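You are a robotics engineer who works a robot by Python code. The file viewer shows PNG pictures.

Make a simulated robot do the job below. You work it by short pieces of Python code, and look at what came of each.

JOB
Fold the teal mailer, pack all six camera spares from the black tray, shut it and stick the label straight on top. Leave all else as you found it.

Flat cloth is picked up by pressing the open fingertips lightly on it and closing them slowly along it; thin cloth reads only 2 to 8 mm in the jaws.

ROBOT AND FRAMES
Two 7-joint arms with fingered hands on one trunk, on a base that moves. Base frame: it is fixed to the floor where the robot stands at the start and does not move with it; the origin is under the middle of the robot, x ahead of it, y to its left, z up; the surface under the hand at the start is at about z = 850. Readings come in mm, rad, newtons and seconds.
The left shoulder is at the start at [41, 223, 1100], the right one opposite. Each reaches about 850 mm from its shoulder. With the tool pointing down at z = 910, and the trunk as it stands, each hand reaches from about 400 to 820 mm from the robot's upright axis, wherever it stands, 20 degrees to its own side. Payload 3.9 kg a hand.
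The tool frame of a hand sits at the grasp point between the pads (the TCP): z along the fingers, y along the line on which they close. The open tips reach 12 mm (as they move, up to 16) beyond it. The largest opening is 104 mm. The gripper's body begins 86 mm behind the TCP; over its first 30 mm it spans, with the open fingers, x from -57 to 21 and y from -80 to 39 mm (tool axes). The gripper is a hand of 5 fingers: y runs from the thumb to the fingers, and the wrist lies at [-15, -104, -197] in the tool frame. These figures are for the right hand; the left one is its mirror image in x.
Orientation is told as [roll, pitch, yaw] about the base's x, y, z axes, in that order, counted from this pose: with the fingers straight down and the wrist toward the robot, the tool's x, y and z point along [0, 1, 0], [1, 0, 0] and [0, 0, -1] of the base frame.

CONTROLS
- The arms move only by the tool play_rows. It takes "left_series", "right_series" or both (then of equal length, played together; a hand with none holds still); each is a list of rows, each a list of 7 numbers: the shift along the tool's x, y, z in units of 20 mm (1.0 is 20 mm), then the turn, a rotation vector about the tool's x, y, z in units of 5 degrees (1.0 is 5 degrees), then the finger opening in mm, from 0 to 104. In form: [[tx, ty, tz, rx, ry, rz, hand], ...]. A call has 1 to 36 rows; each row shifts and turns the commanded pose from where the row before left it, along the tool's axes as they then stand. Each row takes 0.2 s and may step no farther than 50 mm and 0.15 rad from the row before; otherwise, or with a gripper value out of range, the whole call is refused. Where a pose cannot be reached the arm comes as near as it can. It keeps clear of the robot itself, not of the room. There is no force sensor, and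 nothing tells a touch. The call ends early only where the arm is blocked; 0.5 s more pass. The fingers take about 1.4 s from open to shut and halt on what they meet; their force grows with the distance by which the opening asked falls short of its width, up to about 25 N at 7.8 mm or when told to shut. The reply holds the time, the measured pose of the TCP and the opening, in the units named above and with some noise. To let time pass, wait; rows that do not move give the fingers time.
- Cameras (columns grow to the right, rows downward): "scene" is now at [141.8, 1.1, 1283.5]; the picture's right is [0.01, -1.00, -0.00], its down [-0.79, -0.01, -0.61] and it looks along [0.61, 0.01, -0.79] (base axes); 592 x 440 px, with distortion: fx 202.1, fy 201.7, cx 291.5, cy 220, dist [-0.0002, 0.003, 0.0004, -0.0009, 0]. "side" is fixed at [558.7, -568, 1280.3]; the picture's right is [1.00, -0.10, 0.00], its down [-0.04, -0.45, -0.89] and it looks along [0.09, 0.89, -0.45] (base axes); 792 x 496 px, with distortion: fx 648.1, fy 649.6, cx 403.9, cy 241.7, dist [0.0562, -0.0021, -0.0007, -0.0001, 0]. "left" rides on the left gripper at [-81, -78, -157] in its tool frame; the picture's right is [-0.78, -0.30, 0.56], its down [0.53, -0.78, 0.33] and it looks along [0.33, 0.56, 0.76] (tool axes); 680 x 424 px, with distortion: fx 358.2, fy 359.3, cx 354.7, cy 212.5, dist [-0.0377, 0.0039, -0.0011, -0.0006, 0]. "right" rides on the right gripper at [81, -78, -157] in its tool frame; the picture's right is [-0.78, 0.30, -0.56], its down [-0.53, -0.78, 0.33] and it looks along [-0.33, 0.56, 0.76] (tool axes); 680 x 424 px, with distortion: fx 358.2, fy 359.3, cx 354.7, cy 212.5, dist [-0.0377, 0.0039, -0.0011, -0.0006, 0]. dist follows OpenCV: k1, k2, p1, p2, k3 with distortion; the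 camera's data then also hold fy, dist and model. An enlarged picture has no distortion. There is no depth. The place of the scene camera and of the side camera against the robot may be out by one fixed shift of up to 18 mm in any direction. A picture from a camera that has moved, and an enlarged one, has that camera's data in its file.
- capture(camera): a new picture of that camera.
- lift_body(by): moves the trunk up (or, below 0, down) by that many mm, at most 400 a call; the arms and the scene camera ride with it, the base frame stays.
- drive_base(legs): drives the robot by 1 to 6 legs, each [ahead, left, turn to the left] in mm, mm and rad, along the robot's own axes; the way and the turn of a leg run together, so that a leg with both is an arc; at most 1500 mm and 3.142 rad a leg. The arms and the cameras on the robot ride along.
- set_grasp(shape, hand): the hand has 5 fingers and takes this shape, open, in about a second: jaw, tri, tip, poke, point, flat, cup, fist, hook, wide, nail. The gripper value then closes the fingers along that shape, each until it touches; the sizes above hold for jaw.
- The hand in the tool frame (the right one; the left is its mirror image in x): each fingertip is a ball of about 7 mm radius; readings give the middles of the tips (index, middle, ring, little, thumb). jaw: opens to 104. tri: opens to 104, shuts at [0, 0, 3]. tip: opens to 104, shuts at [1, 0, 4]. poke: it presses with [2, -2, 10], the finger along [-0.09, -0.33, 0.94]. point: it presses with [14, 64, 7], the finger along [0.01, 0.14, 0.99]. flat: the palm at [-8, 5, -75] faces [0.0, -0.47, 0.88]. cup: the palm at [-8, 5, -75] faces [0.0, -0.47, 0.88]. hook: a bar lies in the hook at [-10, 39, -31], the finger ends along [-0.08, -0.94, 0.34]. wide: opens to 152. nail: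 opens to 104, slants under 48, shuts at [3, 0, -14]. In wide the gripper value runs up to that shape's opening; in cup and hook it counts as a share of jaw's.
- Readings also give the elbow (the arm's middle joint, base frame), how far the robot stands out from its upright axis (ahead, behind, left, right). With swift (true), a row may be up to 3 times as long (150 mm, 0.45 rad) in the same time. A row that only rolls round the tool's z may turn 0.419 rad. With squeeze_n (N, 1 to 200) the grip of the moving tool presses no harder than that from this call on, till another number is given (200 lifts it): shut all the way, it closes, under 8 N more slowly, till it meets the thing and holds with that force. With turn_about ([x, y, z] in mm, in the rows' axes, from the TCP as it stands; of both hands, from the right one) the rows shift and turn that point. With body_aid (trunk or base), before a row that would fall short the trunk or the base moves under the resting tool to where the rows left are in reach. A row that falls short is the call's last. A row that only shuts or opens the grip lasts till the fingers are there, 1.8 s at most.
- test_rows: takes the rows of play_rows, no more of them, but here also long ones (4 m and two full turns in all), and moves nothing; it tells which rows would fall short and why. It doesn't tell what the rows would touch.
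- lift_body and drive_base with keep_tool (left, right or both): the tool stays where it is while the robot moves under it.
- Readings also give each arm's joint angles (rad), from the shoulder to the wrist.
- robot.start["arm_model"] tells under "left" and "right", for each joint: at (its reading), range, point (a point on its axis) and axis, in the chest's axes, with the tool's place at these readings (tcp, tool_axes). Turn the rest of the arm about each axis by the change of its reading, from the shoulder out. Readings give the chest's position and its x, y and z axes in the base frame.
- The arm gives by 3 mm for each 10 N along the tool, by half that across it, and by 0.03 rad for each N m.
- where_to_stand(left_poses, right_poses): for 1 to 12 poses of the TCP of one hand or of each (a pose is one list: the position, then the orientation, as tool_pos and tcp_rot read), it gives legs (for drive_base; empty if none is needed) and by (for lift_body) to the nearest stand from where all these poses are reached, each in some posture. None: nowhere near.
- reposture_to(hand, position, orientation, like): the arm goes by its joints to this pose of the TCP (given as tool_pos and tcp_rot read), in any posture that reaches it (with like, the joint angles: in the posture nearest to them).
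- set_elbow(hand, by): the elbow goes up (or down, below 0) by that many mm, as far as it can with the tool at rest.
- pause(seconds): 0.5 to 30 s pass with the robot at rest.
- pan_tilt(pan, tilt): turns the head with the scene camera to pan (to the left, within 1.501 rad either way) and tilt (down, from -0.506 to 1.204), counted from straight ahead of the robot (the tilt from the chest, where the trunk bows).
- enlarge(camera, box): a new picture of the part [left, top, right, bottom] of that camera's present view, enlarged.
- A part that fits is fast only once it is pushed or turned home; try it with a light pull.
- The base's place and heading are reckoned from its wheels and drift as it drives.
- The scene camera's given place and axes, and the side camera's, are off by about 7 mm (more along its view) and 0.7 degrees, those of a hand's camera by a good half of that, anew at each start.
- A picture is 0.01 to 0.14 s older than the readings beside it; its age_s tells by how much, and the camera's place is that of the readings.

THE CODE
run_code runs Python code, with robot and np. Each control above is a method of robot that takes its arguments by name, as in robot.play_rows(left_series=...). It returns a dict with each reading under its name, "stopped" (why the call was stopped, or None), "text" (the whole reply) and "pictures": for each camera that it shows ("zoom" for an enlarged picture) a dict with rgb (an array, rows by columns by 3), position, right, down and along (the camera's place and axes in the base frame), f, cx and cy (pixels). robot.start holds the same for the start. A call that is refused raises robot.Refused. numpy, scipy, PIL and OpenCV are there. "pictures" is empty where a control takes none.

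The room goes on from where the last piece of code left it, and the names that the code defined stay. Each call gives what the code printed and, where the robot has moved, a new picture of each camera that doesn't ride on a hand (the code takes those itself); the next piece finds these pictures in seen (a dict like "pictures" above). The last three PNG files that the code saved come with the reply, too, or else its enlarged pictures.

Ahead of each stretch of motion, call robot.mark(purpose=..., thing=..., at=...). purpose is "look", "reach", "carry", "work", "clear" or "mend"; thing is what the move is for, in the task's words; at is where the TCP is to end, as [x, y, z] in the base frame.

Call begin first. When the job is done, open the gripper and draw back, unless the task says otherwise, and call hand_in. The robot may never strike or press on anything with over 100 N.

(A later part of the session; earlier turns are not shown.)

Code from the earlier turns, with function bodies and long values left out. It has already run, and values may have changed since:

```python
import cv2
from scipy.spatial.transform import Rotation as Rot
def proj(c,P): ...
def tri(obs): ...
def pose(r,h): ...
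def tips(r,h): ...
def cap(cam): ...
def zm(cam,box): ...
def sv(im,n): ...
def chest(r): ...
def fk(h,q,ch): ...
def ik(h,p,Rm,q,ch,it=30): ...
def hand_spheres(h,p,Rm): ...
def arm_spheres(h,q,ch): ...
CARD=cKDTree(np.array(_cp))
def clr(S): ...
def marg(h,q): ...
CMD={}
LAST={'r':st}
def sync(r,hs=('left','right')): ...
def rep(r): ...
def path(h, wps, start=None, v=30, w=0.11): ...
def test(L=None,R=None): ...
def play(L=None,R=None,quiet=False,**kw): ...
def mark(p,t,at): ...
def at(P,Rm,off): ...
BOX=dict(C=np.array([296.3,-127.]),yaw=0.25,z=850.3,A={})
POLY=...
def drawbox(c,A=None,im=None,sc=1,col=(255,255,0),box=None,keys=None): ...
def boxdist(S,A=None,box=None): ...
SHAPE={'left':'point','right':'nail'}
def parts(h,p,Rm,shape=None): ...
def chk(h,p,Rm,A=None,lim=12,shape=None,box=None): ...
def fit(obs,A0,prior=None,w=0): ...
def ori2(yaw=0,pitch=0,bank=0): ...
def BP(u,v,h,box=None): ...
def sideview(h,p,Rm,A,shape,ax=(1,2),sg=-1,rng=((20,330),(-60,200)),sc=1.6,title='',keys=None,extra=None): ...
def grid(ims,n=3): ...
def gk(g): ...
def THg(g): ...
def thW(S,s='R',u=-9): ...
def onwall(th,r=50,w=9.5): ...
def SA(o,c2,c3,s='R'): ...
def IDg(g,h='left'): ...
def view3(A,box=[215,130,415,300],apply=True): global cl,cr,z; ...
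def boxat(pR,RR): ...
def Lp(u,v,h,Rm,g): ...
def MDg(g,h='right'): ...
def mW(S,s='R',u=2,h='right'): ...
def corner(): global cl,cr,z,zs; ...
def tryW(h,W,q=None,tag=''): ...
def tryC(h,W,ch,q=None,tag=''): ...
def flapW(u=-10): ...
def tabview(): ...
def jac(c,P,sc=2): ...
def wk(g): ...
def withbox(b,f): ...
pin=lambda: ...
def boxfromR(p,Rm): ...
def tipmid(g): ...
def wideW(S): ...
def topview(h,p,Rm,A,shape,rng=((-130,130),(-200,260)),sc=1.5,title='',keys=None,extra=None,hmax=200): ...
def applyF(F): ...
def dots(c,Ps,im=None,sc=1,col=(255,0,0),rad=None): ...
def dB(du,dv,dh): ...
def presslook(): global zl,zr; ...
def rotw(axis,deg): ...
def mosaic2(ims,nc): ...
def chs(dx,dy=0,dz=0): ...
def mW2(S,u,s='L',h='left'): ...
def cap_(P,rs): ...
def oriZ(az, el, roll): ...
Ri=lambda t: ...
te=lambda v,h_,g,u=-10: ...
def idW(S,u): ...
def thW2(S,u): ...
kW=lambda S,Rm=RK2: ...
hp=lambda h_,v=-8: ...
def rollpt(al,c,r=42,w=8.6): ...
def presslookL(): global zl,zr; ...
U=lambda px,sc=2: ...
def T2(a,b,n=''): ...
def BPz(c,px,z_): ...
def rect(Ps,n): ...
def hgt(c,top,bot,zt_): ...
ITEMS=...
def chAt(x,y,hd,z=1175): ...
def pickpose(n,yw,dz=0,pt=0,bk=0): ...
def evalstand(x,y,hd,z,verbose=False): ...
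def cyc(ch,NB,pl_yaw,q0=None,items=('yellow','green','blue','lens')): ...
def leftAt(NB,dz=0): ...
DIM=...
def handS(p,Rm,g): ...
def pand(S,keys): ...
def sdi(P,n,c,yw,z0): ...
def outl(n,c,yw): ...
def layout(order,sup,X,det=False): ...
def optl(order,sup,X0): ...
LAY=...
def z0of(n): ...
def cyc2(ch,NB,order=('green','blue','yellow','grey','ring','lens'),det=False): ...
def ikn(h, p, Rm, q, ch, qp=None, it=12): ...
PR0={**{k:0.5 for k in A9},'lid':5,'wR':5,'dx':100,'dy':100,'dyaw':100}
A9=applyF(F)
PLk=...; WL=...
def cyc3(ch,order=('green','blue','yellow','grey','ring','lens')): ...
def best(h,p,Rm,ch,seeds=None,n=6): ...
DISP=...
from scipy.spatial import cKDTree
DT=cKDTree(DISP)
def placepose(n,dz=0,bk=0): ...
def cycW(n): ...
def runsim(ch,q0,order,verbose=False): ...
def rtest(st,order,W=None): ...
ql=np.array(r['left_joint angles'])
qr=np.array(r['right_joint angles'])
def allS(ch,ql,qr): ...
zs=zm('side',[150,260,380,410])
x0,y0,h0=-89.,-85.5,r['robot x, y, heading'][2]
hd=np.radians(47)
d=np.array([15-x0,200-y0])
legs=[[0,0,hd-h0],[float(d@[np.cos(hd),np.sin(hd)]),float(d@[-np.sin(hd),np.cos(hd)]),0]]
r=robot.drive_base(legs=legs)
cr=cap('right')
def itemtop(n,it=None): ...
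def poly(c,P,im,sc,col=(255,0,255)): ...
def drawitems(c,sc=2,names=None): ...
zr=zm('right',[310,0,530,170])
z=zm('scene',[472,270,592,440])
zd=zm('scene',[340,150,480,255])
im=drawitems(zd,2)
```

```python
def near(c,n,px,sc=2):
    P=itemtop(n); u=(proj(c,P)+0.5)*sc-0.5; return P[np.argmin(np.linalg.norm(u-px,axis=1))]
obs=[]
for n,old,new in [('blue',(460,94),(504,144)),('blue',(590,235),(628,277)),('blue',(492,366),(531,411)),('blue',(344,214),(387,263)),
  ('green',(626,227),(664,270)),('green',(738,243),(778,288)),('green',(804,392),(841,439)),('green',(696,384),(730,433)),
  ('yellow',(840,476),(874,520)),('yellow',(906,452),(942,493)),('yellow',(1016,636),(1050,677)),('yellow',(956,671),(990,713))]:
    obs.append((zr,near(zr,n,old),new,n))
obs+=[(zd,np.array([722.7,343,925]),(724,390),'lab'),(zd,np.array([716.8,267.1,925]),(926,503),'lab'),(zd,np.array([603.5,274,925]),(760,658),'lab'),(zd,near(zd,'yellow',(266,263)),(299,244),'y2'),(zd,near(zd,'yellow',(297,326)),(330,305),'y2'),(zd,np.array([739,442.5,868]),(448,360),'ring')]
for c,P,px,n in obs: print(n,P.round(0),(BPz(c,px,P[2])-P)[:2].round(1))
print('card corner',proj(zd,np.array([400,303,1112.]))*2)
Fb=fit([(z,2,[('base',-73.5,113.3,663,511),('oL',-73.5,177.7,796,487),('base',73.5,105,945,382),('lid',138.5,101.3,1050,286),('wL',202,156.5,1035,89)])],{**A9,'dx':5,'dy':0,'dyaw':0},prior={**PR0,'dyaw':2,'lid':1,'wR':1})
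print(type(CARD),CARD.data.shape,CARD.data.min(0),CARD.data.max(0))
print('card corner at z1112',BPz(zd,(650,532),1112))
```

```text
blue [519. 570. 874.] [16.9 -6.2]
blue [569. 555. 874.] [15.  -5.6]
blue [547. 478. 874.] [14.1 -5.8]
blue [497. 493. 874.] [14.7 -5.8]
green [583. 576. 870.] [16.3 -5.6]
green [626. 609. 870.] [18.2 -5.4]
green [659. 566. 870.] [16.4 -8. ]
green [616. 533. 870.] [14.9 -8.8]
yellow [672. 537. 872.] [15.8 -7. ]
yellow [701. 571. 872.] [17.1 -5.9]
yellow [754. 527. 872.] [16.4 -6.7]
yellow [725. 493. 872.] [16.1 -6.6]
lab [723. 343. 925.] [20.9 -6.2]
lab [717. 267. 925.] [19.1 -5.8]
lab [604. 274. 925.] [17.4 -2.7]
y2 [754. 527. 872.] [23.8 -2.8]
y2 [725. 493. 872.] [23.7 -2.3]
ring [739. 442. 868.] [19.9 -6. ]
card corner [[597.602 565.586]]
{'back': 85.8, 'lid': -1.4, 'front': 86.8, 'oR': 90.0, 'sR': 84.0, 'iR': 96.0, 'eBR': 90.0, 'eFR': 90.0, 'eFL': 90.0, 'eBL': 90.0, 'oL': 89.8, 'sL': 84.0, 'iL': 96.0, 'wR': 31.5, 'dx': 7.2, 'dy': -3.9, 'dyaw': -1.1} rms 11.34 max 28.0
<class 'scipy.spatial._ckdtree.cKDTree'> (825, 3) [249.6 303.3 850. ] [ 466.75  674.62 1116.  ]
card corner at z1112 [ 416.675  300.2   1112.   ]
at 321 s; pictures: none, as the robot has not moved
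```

```python
def mkG(ang,c,d):
    Rz=Rot.from_euler('z',ang,degrees=True).as_matrix()
    return lambda P:(np.atleast_2d(P)-[*c,0])@Rz.T+[c[0]+d[0],c[1]+d[1],0]
LABEL=np.array([[603.5,274,925],[608.8,350.6,925],[722.7,343,925],[716.8,267.1,925]])
def applyG(ang,c,d):
    global CARD,DISP,DT,LABEL
    G=mkG(ang,c,d)
    for it in ITEMS.values():
        it['c']=G([*it['c'],0])[0,:2].tolist()
        if it['yaw'] is not None: it['yaw']+=ang
    CARD=cKDTree(G(CARD.data)); DISP=G(DISP); DT=cKDTree(DISP); LABEL=G(LABEL)
    BOX['C']=G([*BOX['C'],0])[0,:2]; BOX['yaw']+=ang
applyG(-0.9,(467,-96),(7,-4)); print(ITEMS,BOX)
print(r['left_fingertips'],r['right_fingertips'])
PY={'yellow':(49,0),'green':(36.6,0),'blue':(72.8,8),'lens':(124,0),'grey':(123.6,0),'ring':(35,0)}
def sim1(X,q=None,ch=None,held=False,tag=''):
    r=LAST['r']; ch=ch or chest(r); q=np.array(r['right_joint angles'] if q is None else q); mm=(9,);mc=(999,);ml=(999,);md=999;mt=999;me=0;dq=0
    for i,x in enumerate(X):
        q1,e=ik('right',x[0],x[1],q,ch); dq=max(dq,np.abs(q1-q).max()); q=q1; m=marg('right',q); mm=min(mm,(round(float(m.min()),2),int(m.argmin()),i)); me=max(me,e)
        S_=arm_spheres('right',q,ch); Fw=np.vstack([s[::2] for s in parts('right',x[0],x[1],gk(min(104,x[2]))).values()]); Al=np.vstack([S_,Fw]); c=clr(S_); mc=min(mc,(c[0],i)); mt=min(mt,c[2])
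        md=min(md,(DT.query(Al[:,:3])[0]-Al[:,3]).min())
        if x[0][1]<330: 
            bd=boxdist(Al,A9); k=min(bd,key=lambda k:bd[k][0] if k!='base' else 999); ml=min(ml,(round(bd[k][0]),k,i))
    print(tag,'rows',len(X),'marg',mm,'card',mc,'box',ml,'disp',round(md),'table',mt,'err',round(me),'dq',round(dq,2),'elbow',fk('right',q,ch)[2][3].round(0),q.round(2)); return q
CMD['right'][2]=104
up=pickpose('green',PY['green'][0],50)
WR=path('right',[(np.array([585.,330,965]),ori2(55,0,0),80),(*up,72)],v=45,w=0.13); q=sim1(WR); test(None,WR)
```

```text
{'lens': {'c': [525.7985997790756, 440.65308198596915], 'top': 878, 'w': 37, 'l': 37, 'yaw': None}, 'grey': {'c': [621.4501742811171, 449.5517501604995], 'top': 873, 'w': 44, 'l': 44, 'yaw': 33.6}, 'ring': {'c': [754.424834407427, 434.1611762825589], 'top': 868, 'w': 58, 'l': 58, 'yaw': None}, 'yellow': {'c': [730.1338098520563, 524.0538129445813], 'top': 872.5, 'w': 45, 'l': 69, 'yaw': 49.1}, 'green': {'c': [638.1578190594157, 564.5034991944407], 'top': 870, 'w': 54, 'l': 54, 'yaw': 36.6}, 'blue': {'c': [549.9303698036148, 518.883687732587], 'top': 873.6, 'w': 80, 'l': 52, 'yaw': 72.8}} {'C': array([ 474.095, -100.302]), 'yaw': -14.3, 'z': 850.8, 'A': {'wR': 30.7, 'back': 64, 'lid': 0.1, 'front': 74, 'eBR': 67, 'eFR': 67}}
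[[-5.9, 25.9, 3.8], [10.4, 25.9, 2.9], [27.1, 26.3, 0.3], [43.3, 28.2, -11.8], [0.0, -27.0, 2.8]] [[6.2, 57.8, 3.1], [-11.2, 58.3, 3.8], [-26.7, 58.4, -1.6], [-42.9, 57.5, -19.3], [-0.8, -58.6, 2.4]]
 rows 12 marg (0.25, 3, 0) card (32, 4) box (38, 'tuck', 4) disp 33 table 102 err 0 dq 0.43 elbow [ 460.  216. 1046.] [ 1.15  0.3  -0.77  1.05  0.46 -1.32  0.63]
every row is in reach
right fingertips at the last pose, as now bent (base frame): [[679.0, 607.0, 917.0], [690.0, 593.0, 916.0], [700.0, 581.0, 920.0], [708.0, 567.0, 939.0], [589.0, 532.0, 918.0]]
at 321 s; pictures: scene, side
```

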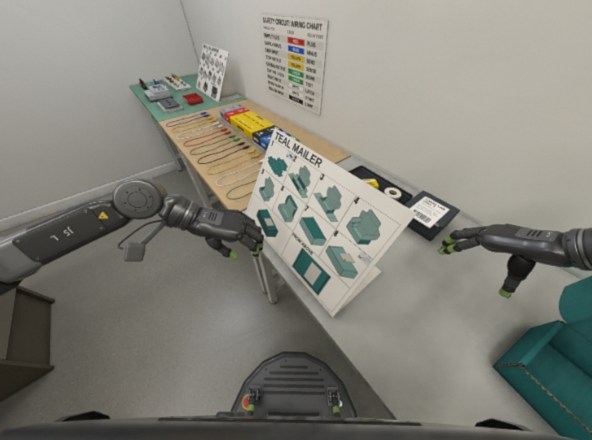

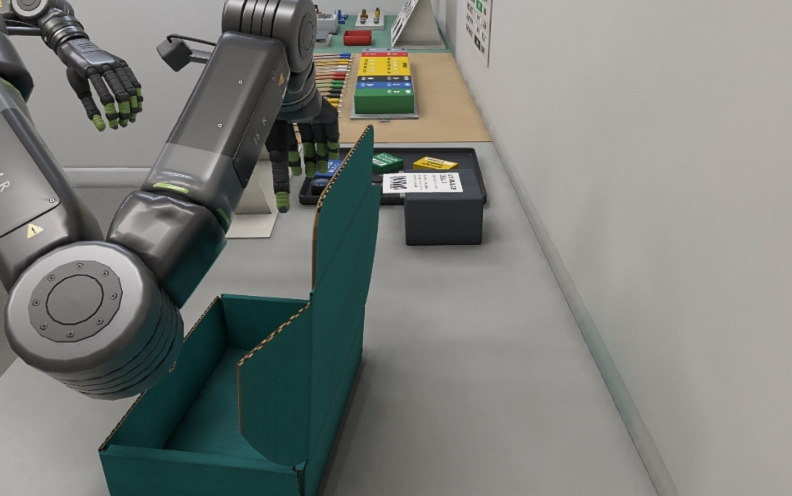

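```python
for via,yw in (((600,320,965),65),((610,340,965),65),((600,330,965),75),((590,330,968),70)):
    WR=path('right',[(np.array(via,float),ori2(yw,0,0),80),(*up,72)],v=45,w=0.13); q=sim1(WR,tag=str((via,yw)))
```

```text
((600, 320, 965), 65) rows 12 marg (0.27, 3, 0) card (51, 11) box (30, 'tuck', 3) disp 30 table 106 err 0 dq 0.42 elbow [ 460.  216. 1046.] [ 1.15  0.3  -0.76  1.05  0.46 -1.32  0.62]
((610, 340, 965), 65) rows 12 marg (0.28, 3, 0) card (51, 11) box (29, 'tuck', 3) disp 30 table 107 err 0 dq 0.42 elbow [ 460.  216. 1046.] [ 1.15  0.3  -0.76  1.05  0.46 -1.32  0.62]
((600, 330, 965), 75) rows 12 marg (0.28, 3, 0) card (52, 11) box (27, 'tuck', 3) disp 27 table 108 err 0 dq 0.44 elbow [ 460.  216. 1047.] [ 1.16  0.3  -0.77  1.05  0.46 -1.32  0.63]
((590, 330, 968), 70) rows 12 marg (0.27, 3, 0) card (51, 5) box (32, 'tuck', 3) disp 36 table 108 err 0 dq 0.44 elbow [ 460.  216. 1047.] [ 1.16  0.3  -0.77  1.05  0.46 -1.32  0.63]
at 321 s; pictures: none, as the robot has not moved
```

```python
mark('reach','green carton (colour filters)',up[0])
r=play(None,WR); print(r['right_elbow'],r['right_fingertips'])
cr2=cap('right'); sv(drawitems(cr2,2),'a.png')
```

```text
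t 325.3 stopped None
  left [177.  528.2 962.9] err [ 0.1  1.3 -0.8] [-0.1  0.1 -0. ] g 38.5 q [1.06, 1.08, -1.07, 2.13, -1.21, 0.97, 2.4] clr (153, 650, 176)
  right [636.3 568.6 920.8] err [-0.1  1.7  1.8] [-0.2 -0.1 -0.1] g 71.7 q [1.14, 0.29, -0.72, 1.06, 0.43, -1.34, 0.61] clr (50, 177, 126)
[458.7, 218.4, 1042.5] [[6.7, 42.3, 3.9], [-10.9, 43.0, 4.2], [-26.6, 44.3, 0.2], [-42.1, 45.8, -12.6], [0.6, -43.5, 2.7]]
at 325 s; pictures: scene, side, a.png
```

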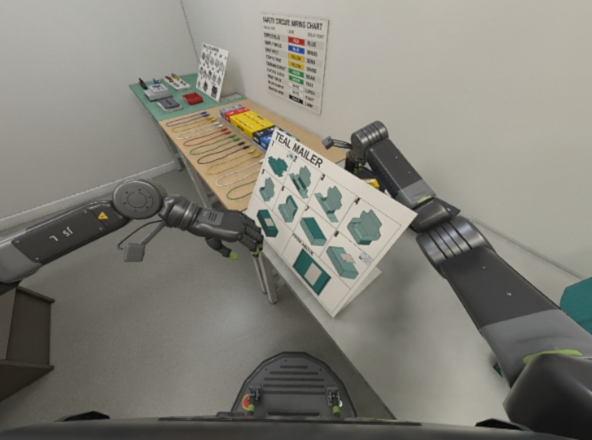

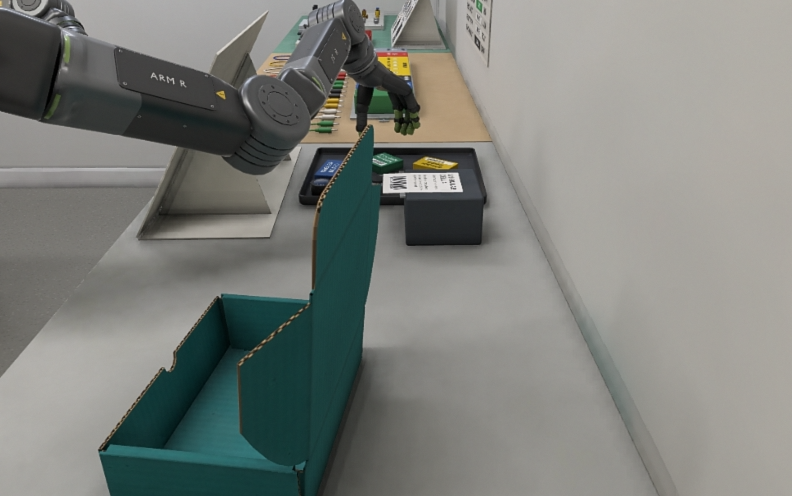

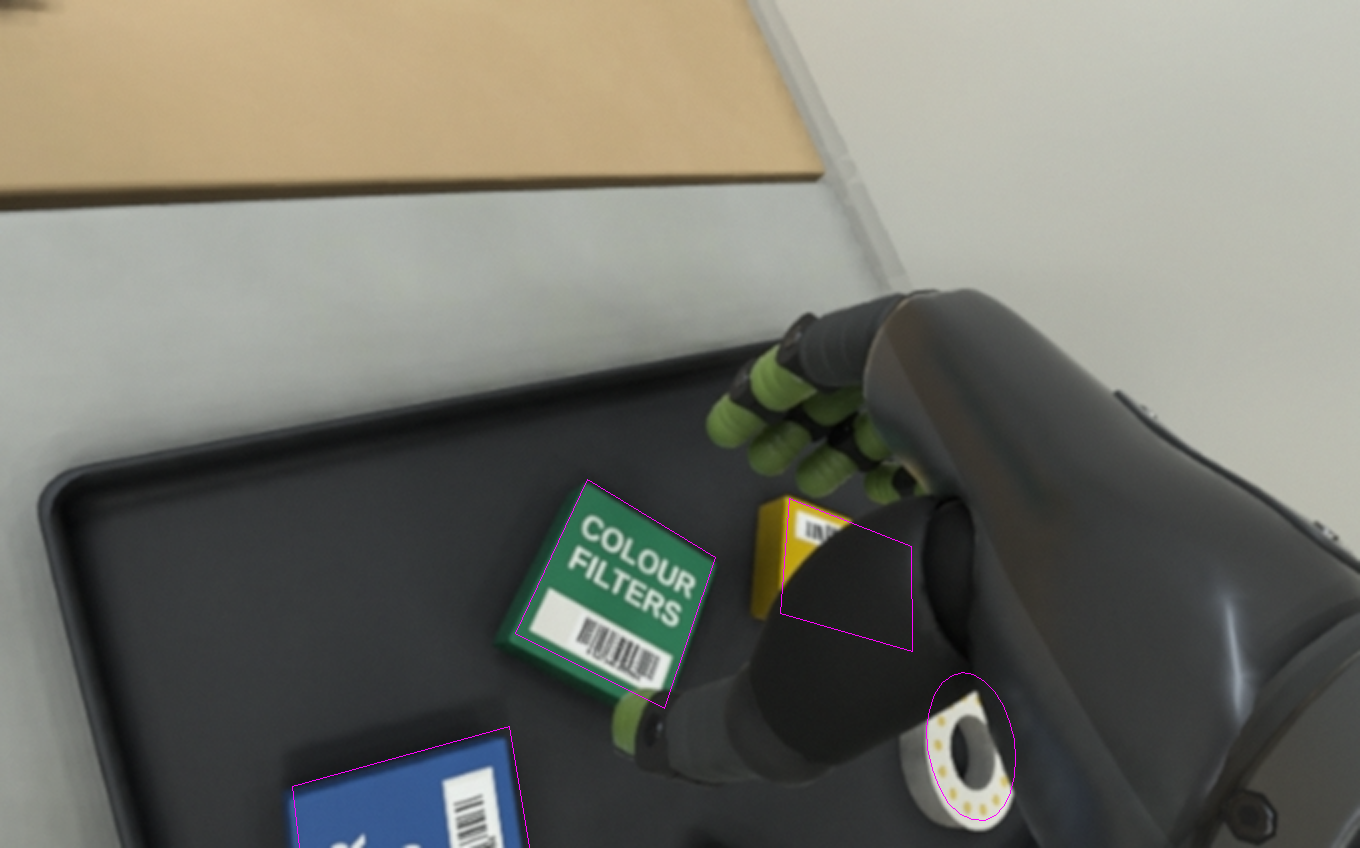

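```python
for nm,a,b in [('gA',(664,270),(513,640)),('gB',(778,288),(587,484)),('gC',(841,439),(715,558)),('gA bot',(631,300),(496,643)),('yB',(942,493),(789,496)),('y bot',(835,550),(752,616)),('blue L',(504,144),(290,800)),('blue R',(628,277),(506,737))]:
    print(nm,tri([(zr,U(a,2)),(cr2,U(b,2))]))
print(itemtop('green').round(1)); print(itemtop('blue').round(1))
zg=zm('right',[220,210,400,380]); sv(drawitems(zg,2,['green','yellow']),'a.png')
pk=pickpose('green',PY['green'][0],1)
Fw=np.vstack(list(parts('right',pk[0],pk[1],'j70').values()))
def itemd(S,n):
    it=ITEMS[n]; y=it['yaw'] or 0; d=S[:,:2]-it['c']; y=np.radians(y); x1=d@[np.cos(y),np.sin(y)]; x2=d@[-np.sin(y),np.cos(y)]
    if it['yaw'] is None: e=np.hypot(x1,x2)-it['w']/2
    else:
        qx,qy=np.abs(x1)-it['w']/2,np.abs(x2)-it['l']/2; e=np.hypot(np.maximum(qx,0),np.maximum(qy,0))+np.minimum(np.maximum(qx,qy),0)
    ez=S[:,2]-it['top']; return round(float((np.where((e>0)&(ez>0),np.hypot(e,ez),np.maximum(e,ez))-S[:,3]).min()),1)
TRAY=mkG(-0.9,(467,-96),(7,-4))(np.array([[474,418,868],[779,386,868],[803,624,868],[500,657,868.]]))
RIM=cKDTree(np.vstack([np.linspace(TRAY[i],TRAY[(i+1)%4],150)+[0,0,dz] for i in range(4) for dz in (0,-6,-12)]))
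def pickchk(p,Rm,g,names):
    Fw=np.vstack(list(parts('right',p,Rm,gk(g)).values())); return {**{n:itemd(Fw,n) for n in names},'rim':round(float((RIM.query(Fw[:,:3])[0]-Fw[:,3]).min()-5),1),'disp':round(float((DT.query(Fw[:,:3])[0]-Fw[:,3]).min()))}
print(pickchk(*pk,70,ITEMS))
```

```text
gA (array([598.542, 568.759, 870.96 ]), [0.1, 0.1])
gB (array([642.368, 600.793, 871.331]), [0.3, 0.3])
gC (array([675.546, 558.488, 869.881]), [0.3, 0.3])
gA bot (array([598.348, 569.267, 856.735]), [0.3, 0.3])
yB (array([717.902, 564.339, 873.323]), [0.3, 0.3])
y bot (array([689.197, 530.475, 856.08 ]), [0.1, 0.1])
blue L (array([535.657, 562.223, 874.321]), [0.4, 0.4])
blue R (array([583.95 , 547.511, 874.826]), [0.4, 0.4])
[[643.7 602.3 870. ]
 [600.4 570.1 870. ]
 [632.6 526.7 870. ]
 [675.9 558.9 870. ]]
[[536.9 564.8 873.6]
 [513.3 488.4 873.6]
 [562.9 473.  873.6]
 [586.6 549.4 873.6]]
{'lens': 95.9, 'grey': 57.7, 'ring': 102.4, 'yellow': 12.8, 'green': 7.7, 'blue': 8.3, 'rim': 24.5, 'disp': 141}
at 325 s; pictures: a.png
```

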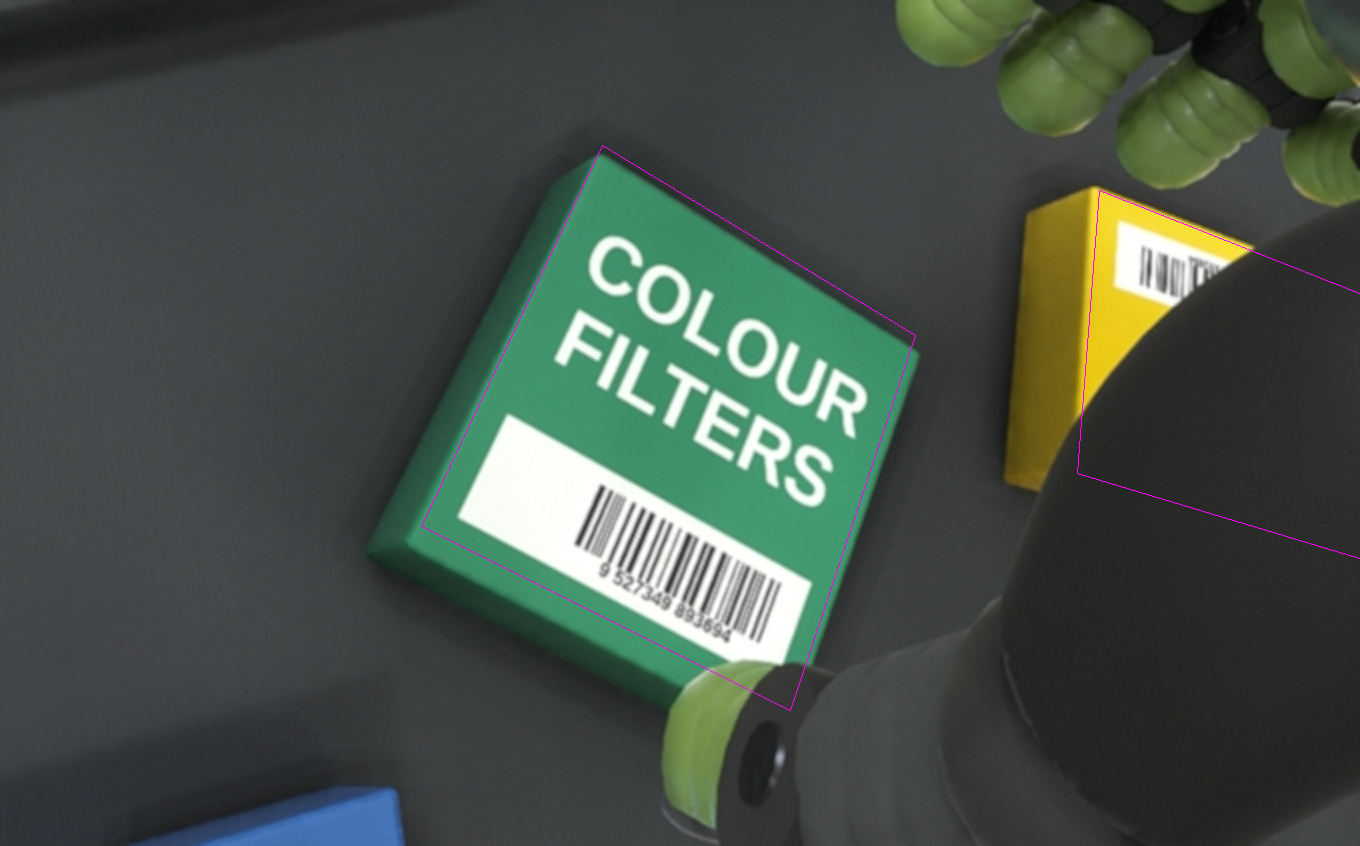

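```python
ITEMS['green'].update(c=[637.0,563.6],yaw=36.8,top=870.7); ITEMS['blue'].update(c=[548.2,517.0],top=874.5); ITEMS['yellow'].update(c=[729.5,523.5],top=873.3)
pk=pickpose('green',36.8,0); pk=(pk[0]+[0,-1,0],pk[1])
WR=path('right',[(*pk,68)],v=18); mark('reach','green carton (colour filters)',pk[0])
r=play(None,WR+[[*pk,0]],squeeze_n=10); print(r['right_fingertips'],tips(r,'right').round(1))
cr=cap('right'); sv(drawitems(cr,2),'a.png')
```

```text
t 327.4 stopped None
  left [177.  528.3 962.9] err [ 0.1  1.4 -0.8] [-0.1  0.1 -0. ] g 38.5 q [1.06, 1.08, -1.07, 2.13, -1.21, 0.97, 2.4] clr (153, 650, 176)
  right [635.3 565.5 869. ] err [0.1 0.5 0. ] [-0.3 -0.  -0.3] g 52.2 q [1.06, 0.28, -0.73, 1.03, 0.4, -1.24, 0.62] clr (56, 178, 82)
[[6.0, 30.5, 4.3], [-11.6, 31.2, 4.1], [-27.6, 29.5, -0.2], [-42.0, 29.4, -11.8], [-0.5, -37.4, 2.3]] [[656.3 588.4 864.6]
 [667.3 574.7 864.9]
 [675.4 560.9 869.2]
 [683.9 549.3 880.9]
 [605.5 542.8 866.8]]
at 327 s; pictures: scene, side, a.png
```

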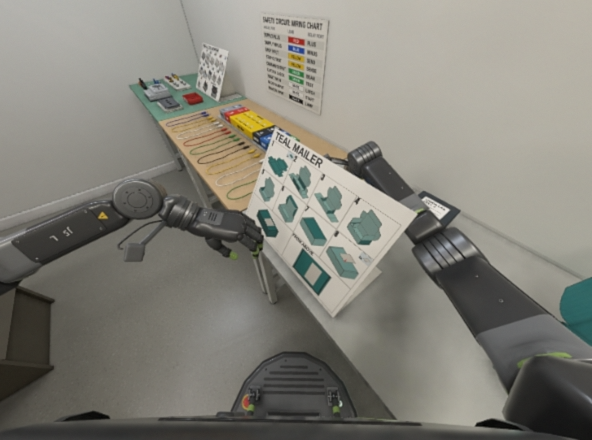

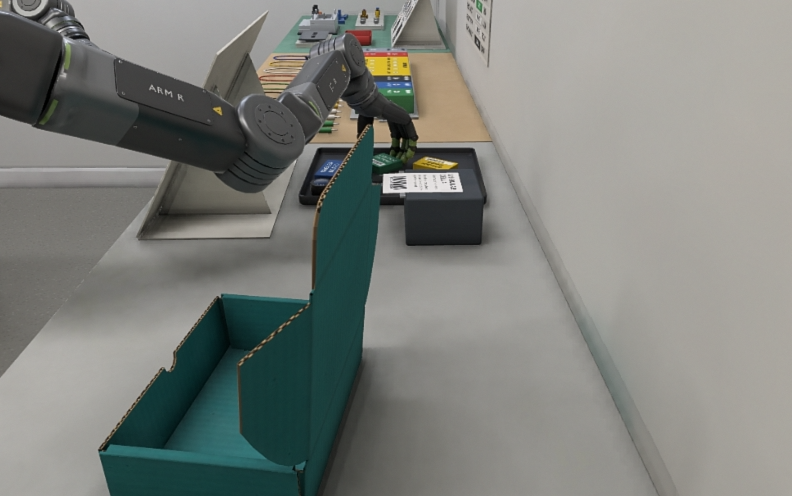

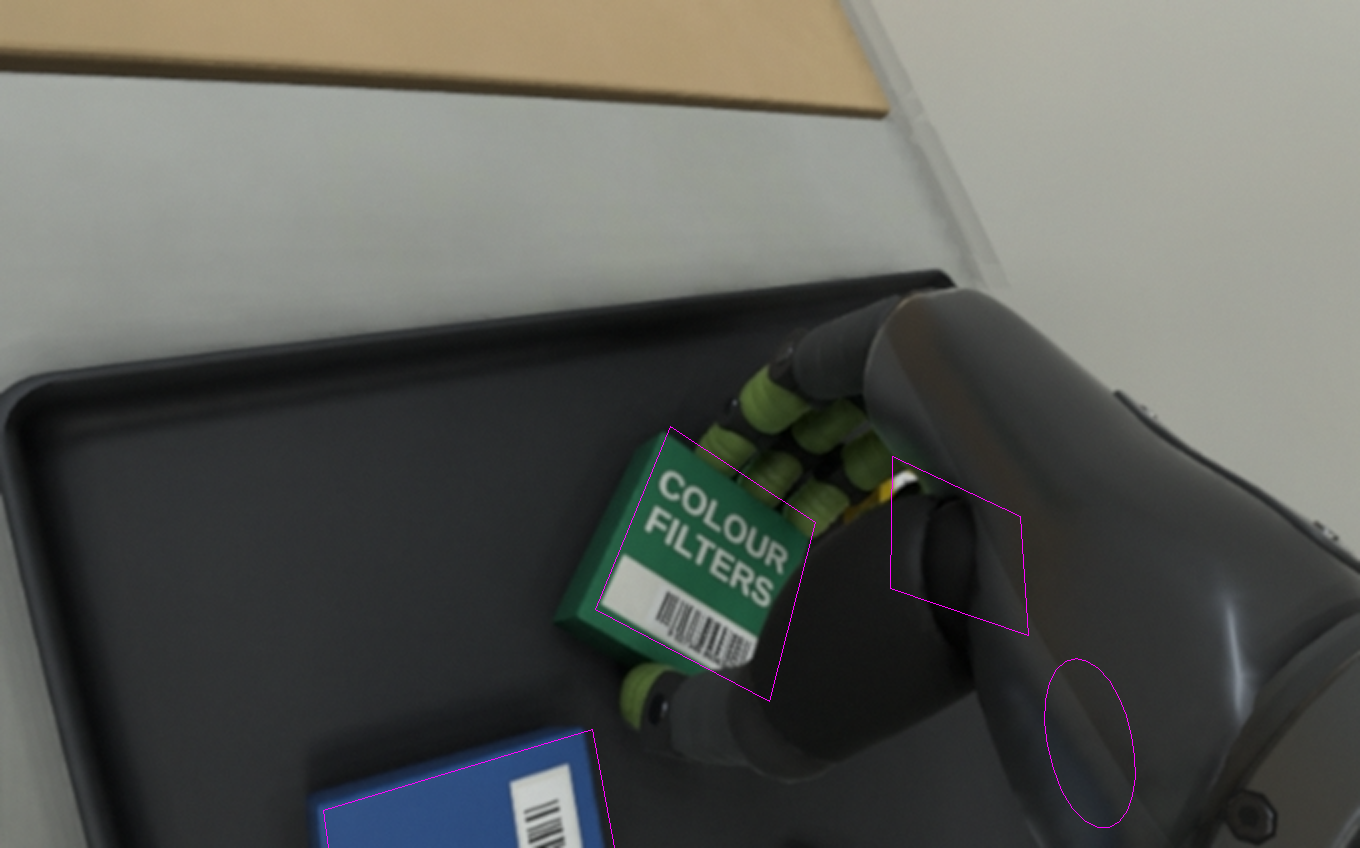

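```python
FL=855.0
DIM['green']=(54,54,15.7,0,12)
HELD={}
def hold(n,off,floor=FL):
    # item centre-bottom in the tool frame
    p,Rm=pose(LAST['r'],'right'); HELD.update(n=n,off=np.array([off[0],off[1],p[2]-floor]))
def placeP(n,dz=0,bk=0,lay=None):
    u,v,ry,_=lay or LAY[n]; Rm=ori2(BOX['yaw']+ry,0,bk); P=BP(u,v,0); P[2]=z0of(n)+dz
    return at(P,Rm,HELD['off']),Rm
hold('green',(-3,-3.5)); print(HELD)
pp=placeP('green'); hi=(np.r_[pp[0][:2],942],pp[1]); print(pp[0])
p,Rm,_=CMD['right']
WR=path('right',[(p+[-3,-10,45],Rm,0,2.5),(np.array([590.,330,968]),ori2(62,0,0),0),(BP(-8,135,108),pp[1],0),(*hi,0)],v=42,w=0.12)
X=[[w[0],w[1],54] for w in WR]; q=sim1(X); test(None,WR)
q2=sim1(path('right',[(*pp,64)],start=[*hi,54],v=20),q)
```

```text
{'n': 'green', 'off': array([-3. , -3.5, 14. ])}
[495.204 -54.851 866.2  ]
 rows 20 marg (0.15, 3, 15) card (44, 8) box (13, 'lid', 19) disp 32 table 50 err 0 dq 0.5 elbow [ 205. -191.  968.] [-0.69  0.52  1.44  2.16  1.52 -1.7  -0.61]
every row is in reach
right fingertips at the last pose, as now bent (base frame): [[506.0, -25.0, 939.0], [521.0, -35.0, 939.0], [533.0, -44.0, 943.0], [545.0, -52.0, 955.0], [475.0, -86.0, 939.0]]
 rows 4 marg (0.33, 5, 0) card (265, 0) box (2, 'iL', 3) disp 261 table 26 err 0 dq 0.05 elbow [ 174. -167.  944.] [-0.66  0.39  1.27  2.1   1.38 -1.58 -0.78]
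at 327 s; pictures: scene, side
```

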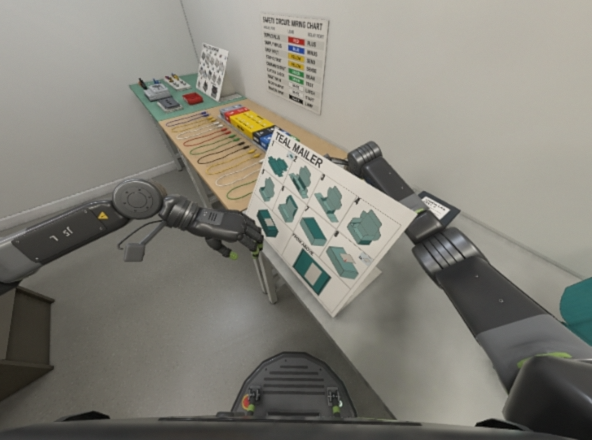

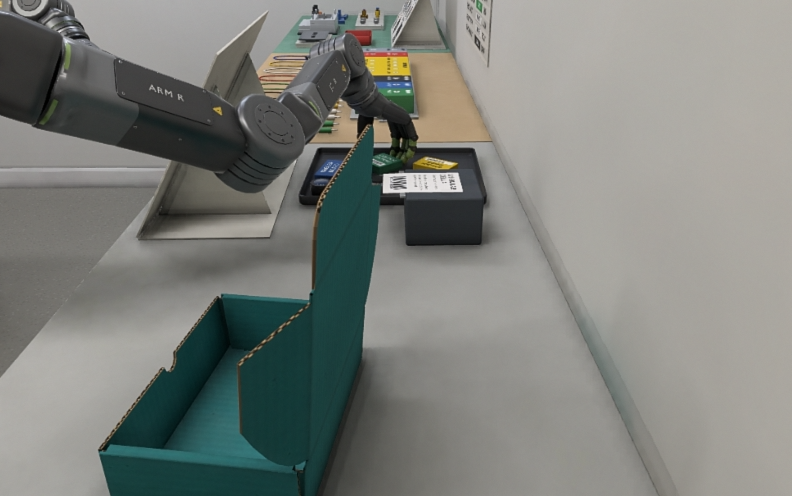

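```python
LAY['green']=(9,42,72,None)
pp=placeP('green'); hi=(np.r_[pp[0][:2],942],pp[1])
WR=path('right',[(p+[-3,-10,45],Rm,0,2.5),(np.array([590.,330,968]),ori2(62,0,0),0),(BP(-8,135,108),pp[1],0),(*hi,0)],v=40,w=0.12)
mark('carry','green carton (colour filters)',pp[0])
r=play(None,WR); print(r['right_elbow'])
cr=cap('right'); sv(drawbox(cr,A9,sc=2),'a.png')
```

```text
t 333.1 stopped None
  left [177.3 526.  964.6] err [ 0.4 -0.9  0.9] [0. 0. 0.] g 38.5 q [1.06, 1.08, -1.08, 2.13, -1.21, 0.97, 2.4] clr (153, 651, 176)
  right [490.8 -56.8 943.2] err [-1.7  0.5  1.2] [ 0.1  0.1 -0. ] g 49.2 q [-0.7, 0.52, 1.45, 2.16, 1.52, -1.7, -0.6] clr (269, 276, 51)
[205.4, -195.8, 968.1]
at 333 s; pictures: scene, side, a.png
```

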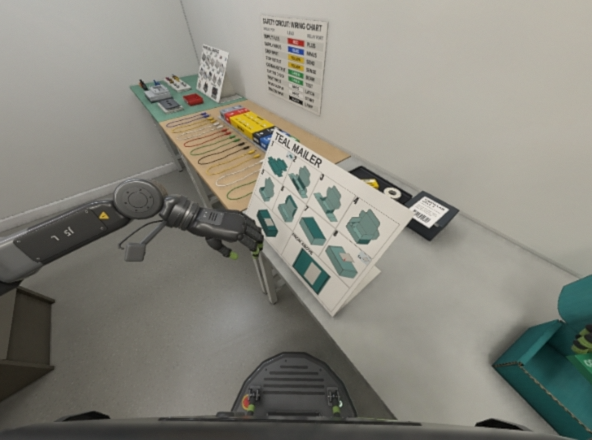

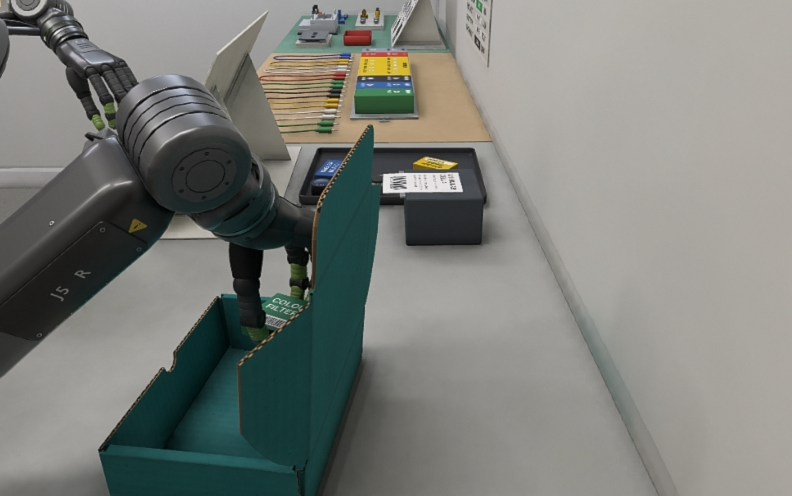

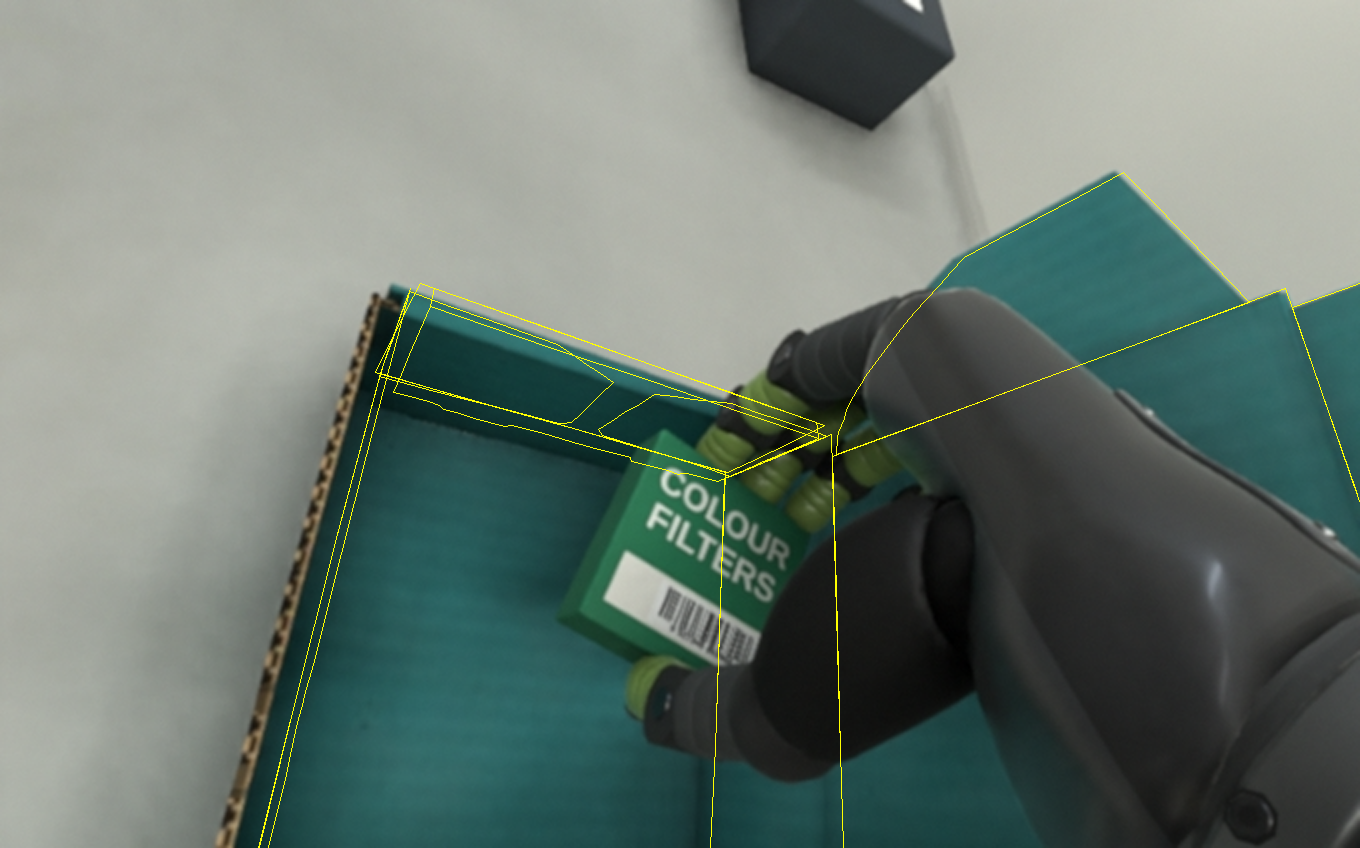

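```python
print(POLY['front'],POLY['iL'],POLY['oL'])
z1=zm('right',[150,120,350,245]); sv(drawbox(z1,A9,sc=2,keys=['base','front','oL','iL']),'a.png')
F=fit([(cr,2,[('oL',-73.5,177.7,393,288),('base',-69,106,385,412),('front',-138.5,110.3,377,296),('wL',256,156.5,1116,171),('wL',202,156.5,955,260),('lid',282.5,101.3,1283,289)])],{**A9,'dx':-3,'dy':-3,'dyaw':0},prior={**PR0,'dyaw':3,'lid':3,'front':3})
sv(drawbox(cr,F,sc=2),'b.png'); print(r['right_fingertips'])
```

```text
[(-73.5, -110.3), (-138.5, -110.3), (-138.5, -11), (-128, 0), (-138.5, 11), (-138.5, 110.3), (-73.5, 110.3)] [(-71, 184.3), (71, 184.3), (68, 247), (52, 247), (50, 250), (27, 250), (25, 247), (-25, 247), (-27, 250), (-50, 250), (-52, 247), (-68, 247)] [(-75, 113.3), (75, 113.3), (75, 177.7), (-75, 177.7)]
{'back': 86.1, 'lid': -1.3, 'front': 84.6, 'oR': 90.0, 'sR': 84.0, 'iR': 96.0, 'eBR': 90.0, 'eFR': 90.0, 'eFL': 90.0, 'eBL': 90.0, 'oL': 89.8, 'sL': 84.0, 'iL': 96.0, 'wR': 31.5, 'dx': -3.9, 'dy': -3.5, 'dyaw': 0.9} rms 1.84 max 4.9
[[6.0, 30.5, 4.3], [-11.2, 31.3, 3.9], [-26.7, 30.1, -0.2], [-42.8, 27.1, -12.5], [-0.3, -35.1, 2.8]]
at 333 s; pictures: a.png, b.png
```

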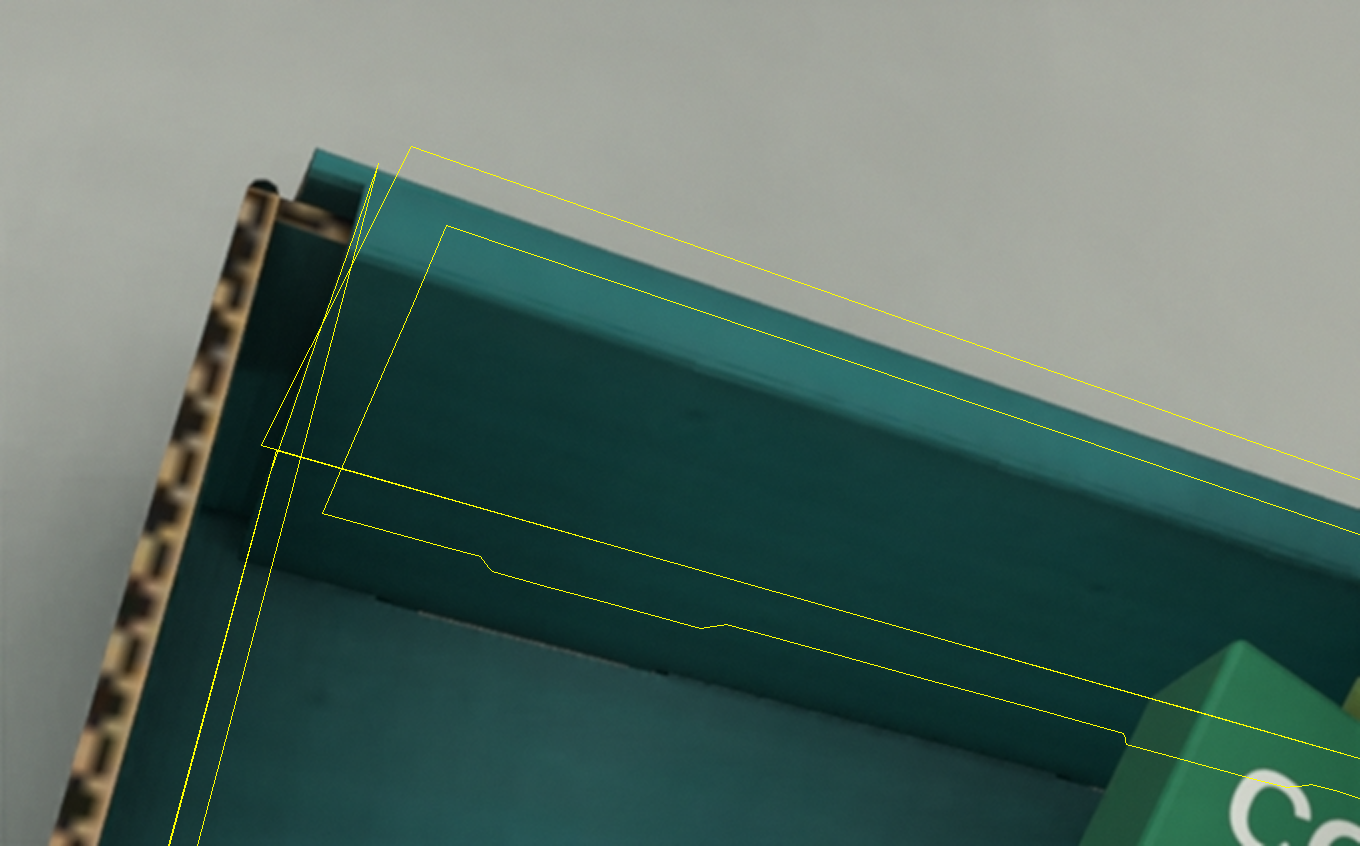

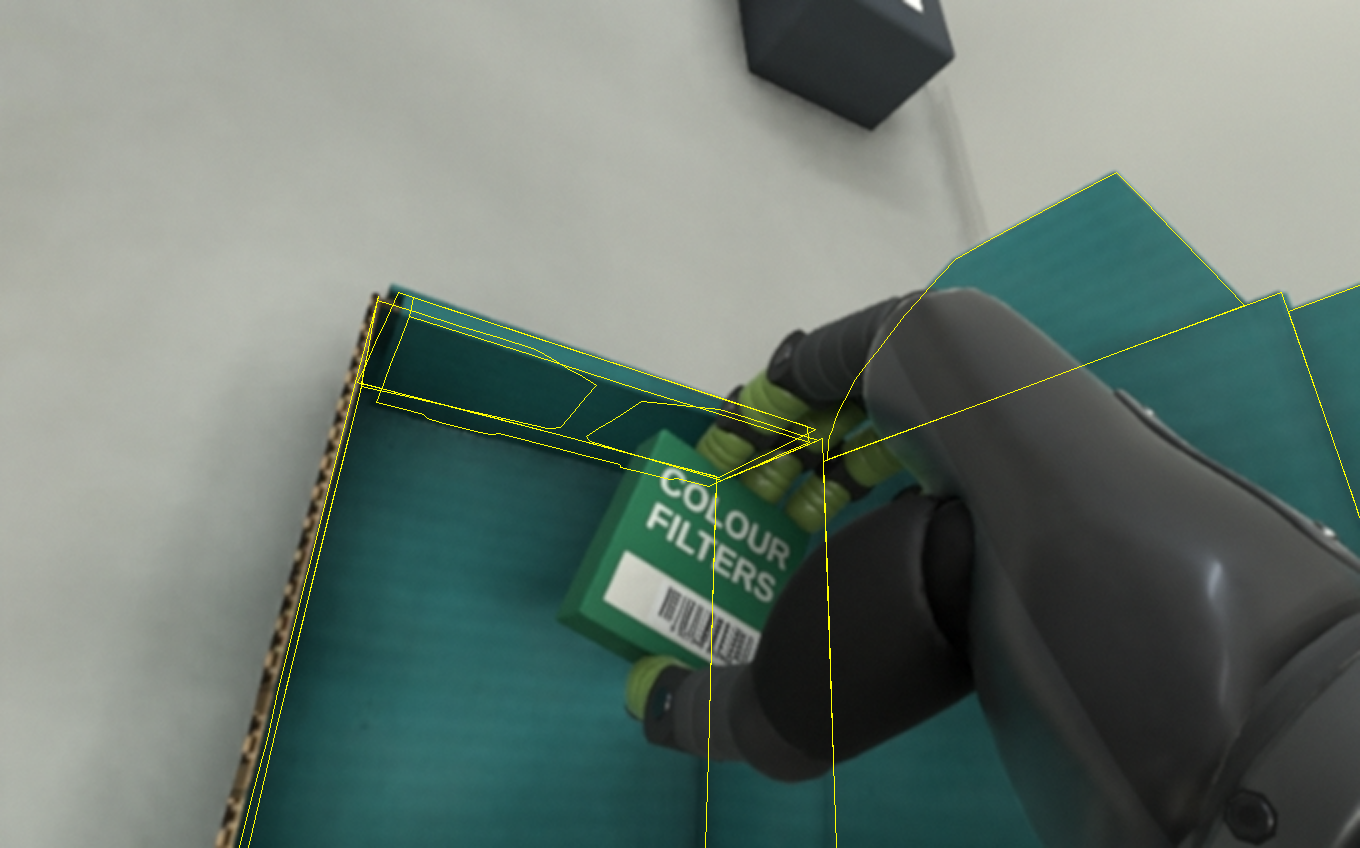

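```python
A9=applyF(F); HELD['off'][1]=-2.3
pp=placeP('green',0.3); print(pp[0],chk('right',pp[0],pp[1],A9,9,'j66'))
WR=path('right',[(pp[0]+[0,0,45],pp[1],0,1.5),(*pp,0,2.5)])
mark('carry','green carton (colour filters)',pp[0])
r=play(None,WR+[[*pp,66]]); print(r['right_elbow'],r['right_fingertips'])
cr=cap('right'); sv(drawbox(cr,A9,sc=2,keys=['base','oL','front']),'a.png')
for xo in (-3,-12,6):
  for g,yo in ((90,-2),(88,-1)):
    for bk in (0,8):
        Rm=ori2(72.8,0,bk); p=at([*ITEMS['blue']['c'],867],Rm,[xo,yo,3])
        print(xo,g,bk,pickchk(p,Rm,g,['blue','lens','grey']),'card',clr(hand_spheres('right',p,Rm))[0])
```

```text
[487.321 -61.504 866.5  ] ['index[18/18]-base 4', 'index[9/18]-iL 8', 'index-table 7', 'mid[20/20]-base 3', 'mid[9/20]-sL 7', 'mid[9/20]-iL 6', 'mid-table 6', 'ring[18/18]-base 7', 'little[14/14]-back 8', 'thumb[20/20]-base 4', 'thumb-table 7']
t 335.2 stopped None
  left [177.2 526.  964.6] err [ 0.3 -0.9  0.9] [0. 0. 0.] g 38.5 q [1.06, 1.08, -1.08, 2.13, -1.21, 0.97, 2.4] clr (154, 651, 176)
  right [488.1 -60.8 867.1] err [0.8 0.7 0.6] [ 0.1  0.1 -0.2] g 67.3 q [-0.68, 0.38, 1.29, 2.1, 1.4, -1.59, -0.79] clr (270, 280, 27)
[169.5, -170.8, 947.1] [[6.0, 39.8, 4.1], [-10.9, 40.4, 4.2], [-26.6, 39.9, -0.2], [-43.3, 43.5, -11.7], [0.8, -40.8, 3.1]]
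-3 90 0 {'blue': 2.2, 'lens': 2.2, 'grey': 53.7, 'rim': 21.1, 'disp': 111} card 25
-3 90 8 {'blue': 2.2, 'lens': 2.1, 'grey': 51.8, 'rim': 21.2, 'disp': 96} card 41
-3 88 0 {'blue': 2.3, 'lens': 2.1, 'grey': 53.7, 'rim': 21.1, 'disp': 111} card 25
-3 88 8 {'blue': 2.3, 'lens': 1.9, 'grey': 51.8, 'rim': 21.2, 'disp': 95} card 41
-12 90 0 {'blue': 2.2, 'lens': 4.8, 'grey': 62.7, 'rim': 12.2, 'disp': 117} card 18
-12 90 8 {'blue': 2.2, 'lens': 4.3, 'grey': 60.7, 'rim': 12.4, 'disp': 102} card 33
-12 88 0 {'blue': 2.3, 'lens': 4.6, 'grey': 62.7, 'rim': 12.2, 'disp': 117} card 17
-12 88 8 {'blue': 2.3, 'lens': 4.2, 'grey': 60.7, 'rim': 12.4, 'disp': 101} card 33
6 90 0 {'blue': 2.2, 'lens': 2.3, 'grey': 44.8, 'rim': 29.9, 'disp': 105} card 33
6 90 8 {'blue': 2.2, 'lens': 2.6, 'grey': 42.8, 'rim': 30.0, 'disp': 90} card 50
6 88 0 {'blue': 2.3, 'lens': 2.2, 'grey': 44.8, 'rim': 29.9, 'disp': 105} card 33
6 88 8 {'blue': 2.3, 'lens': 2.4, 'grey': 42.8, 'rim': 30.0, 'disp': 89} card 49
at 335 s; pictures: scene, side, a.png
```

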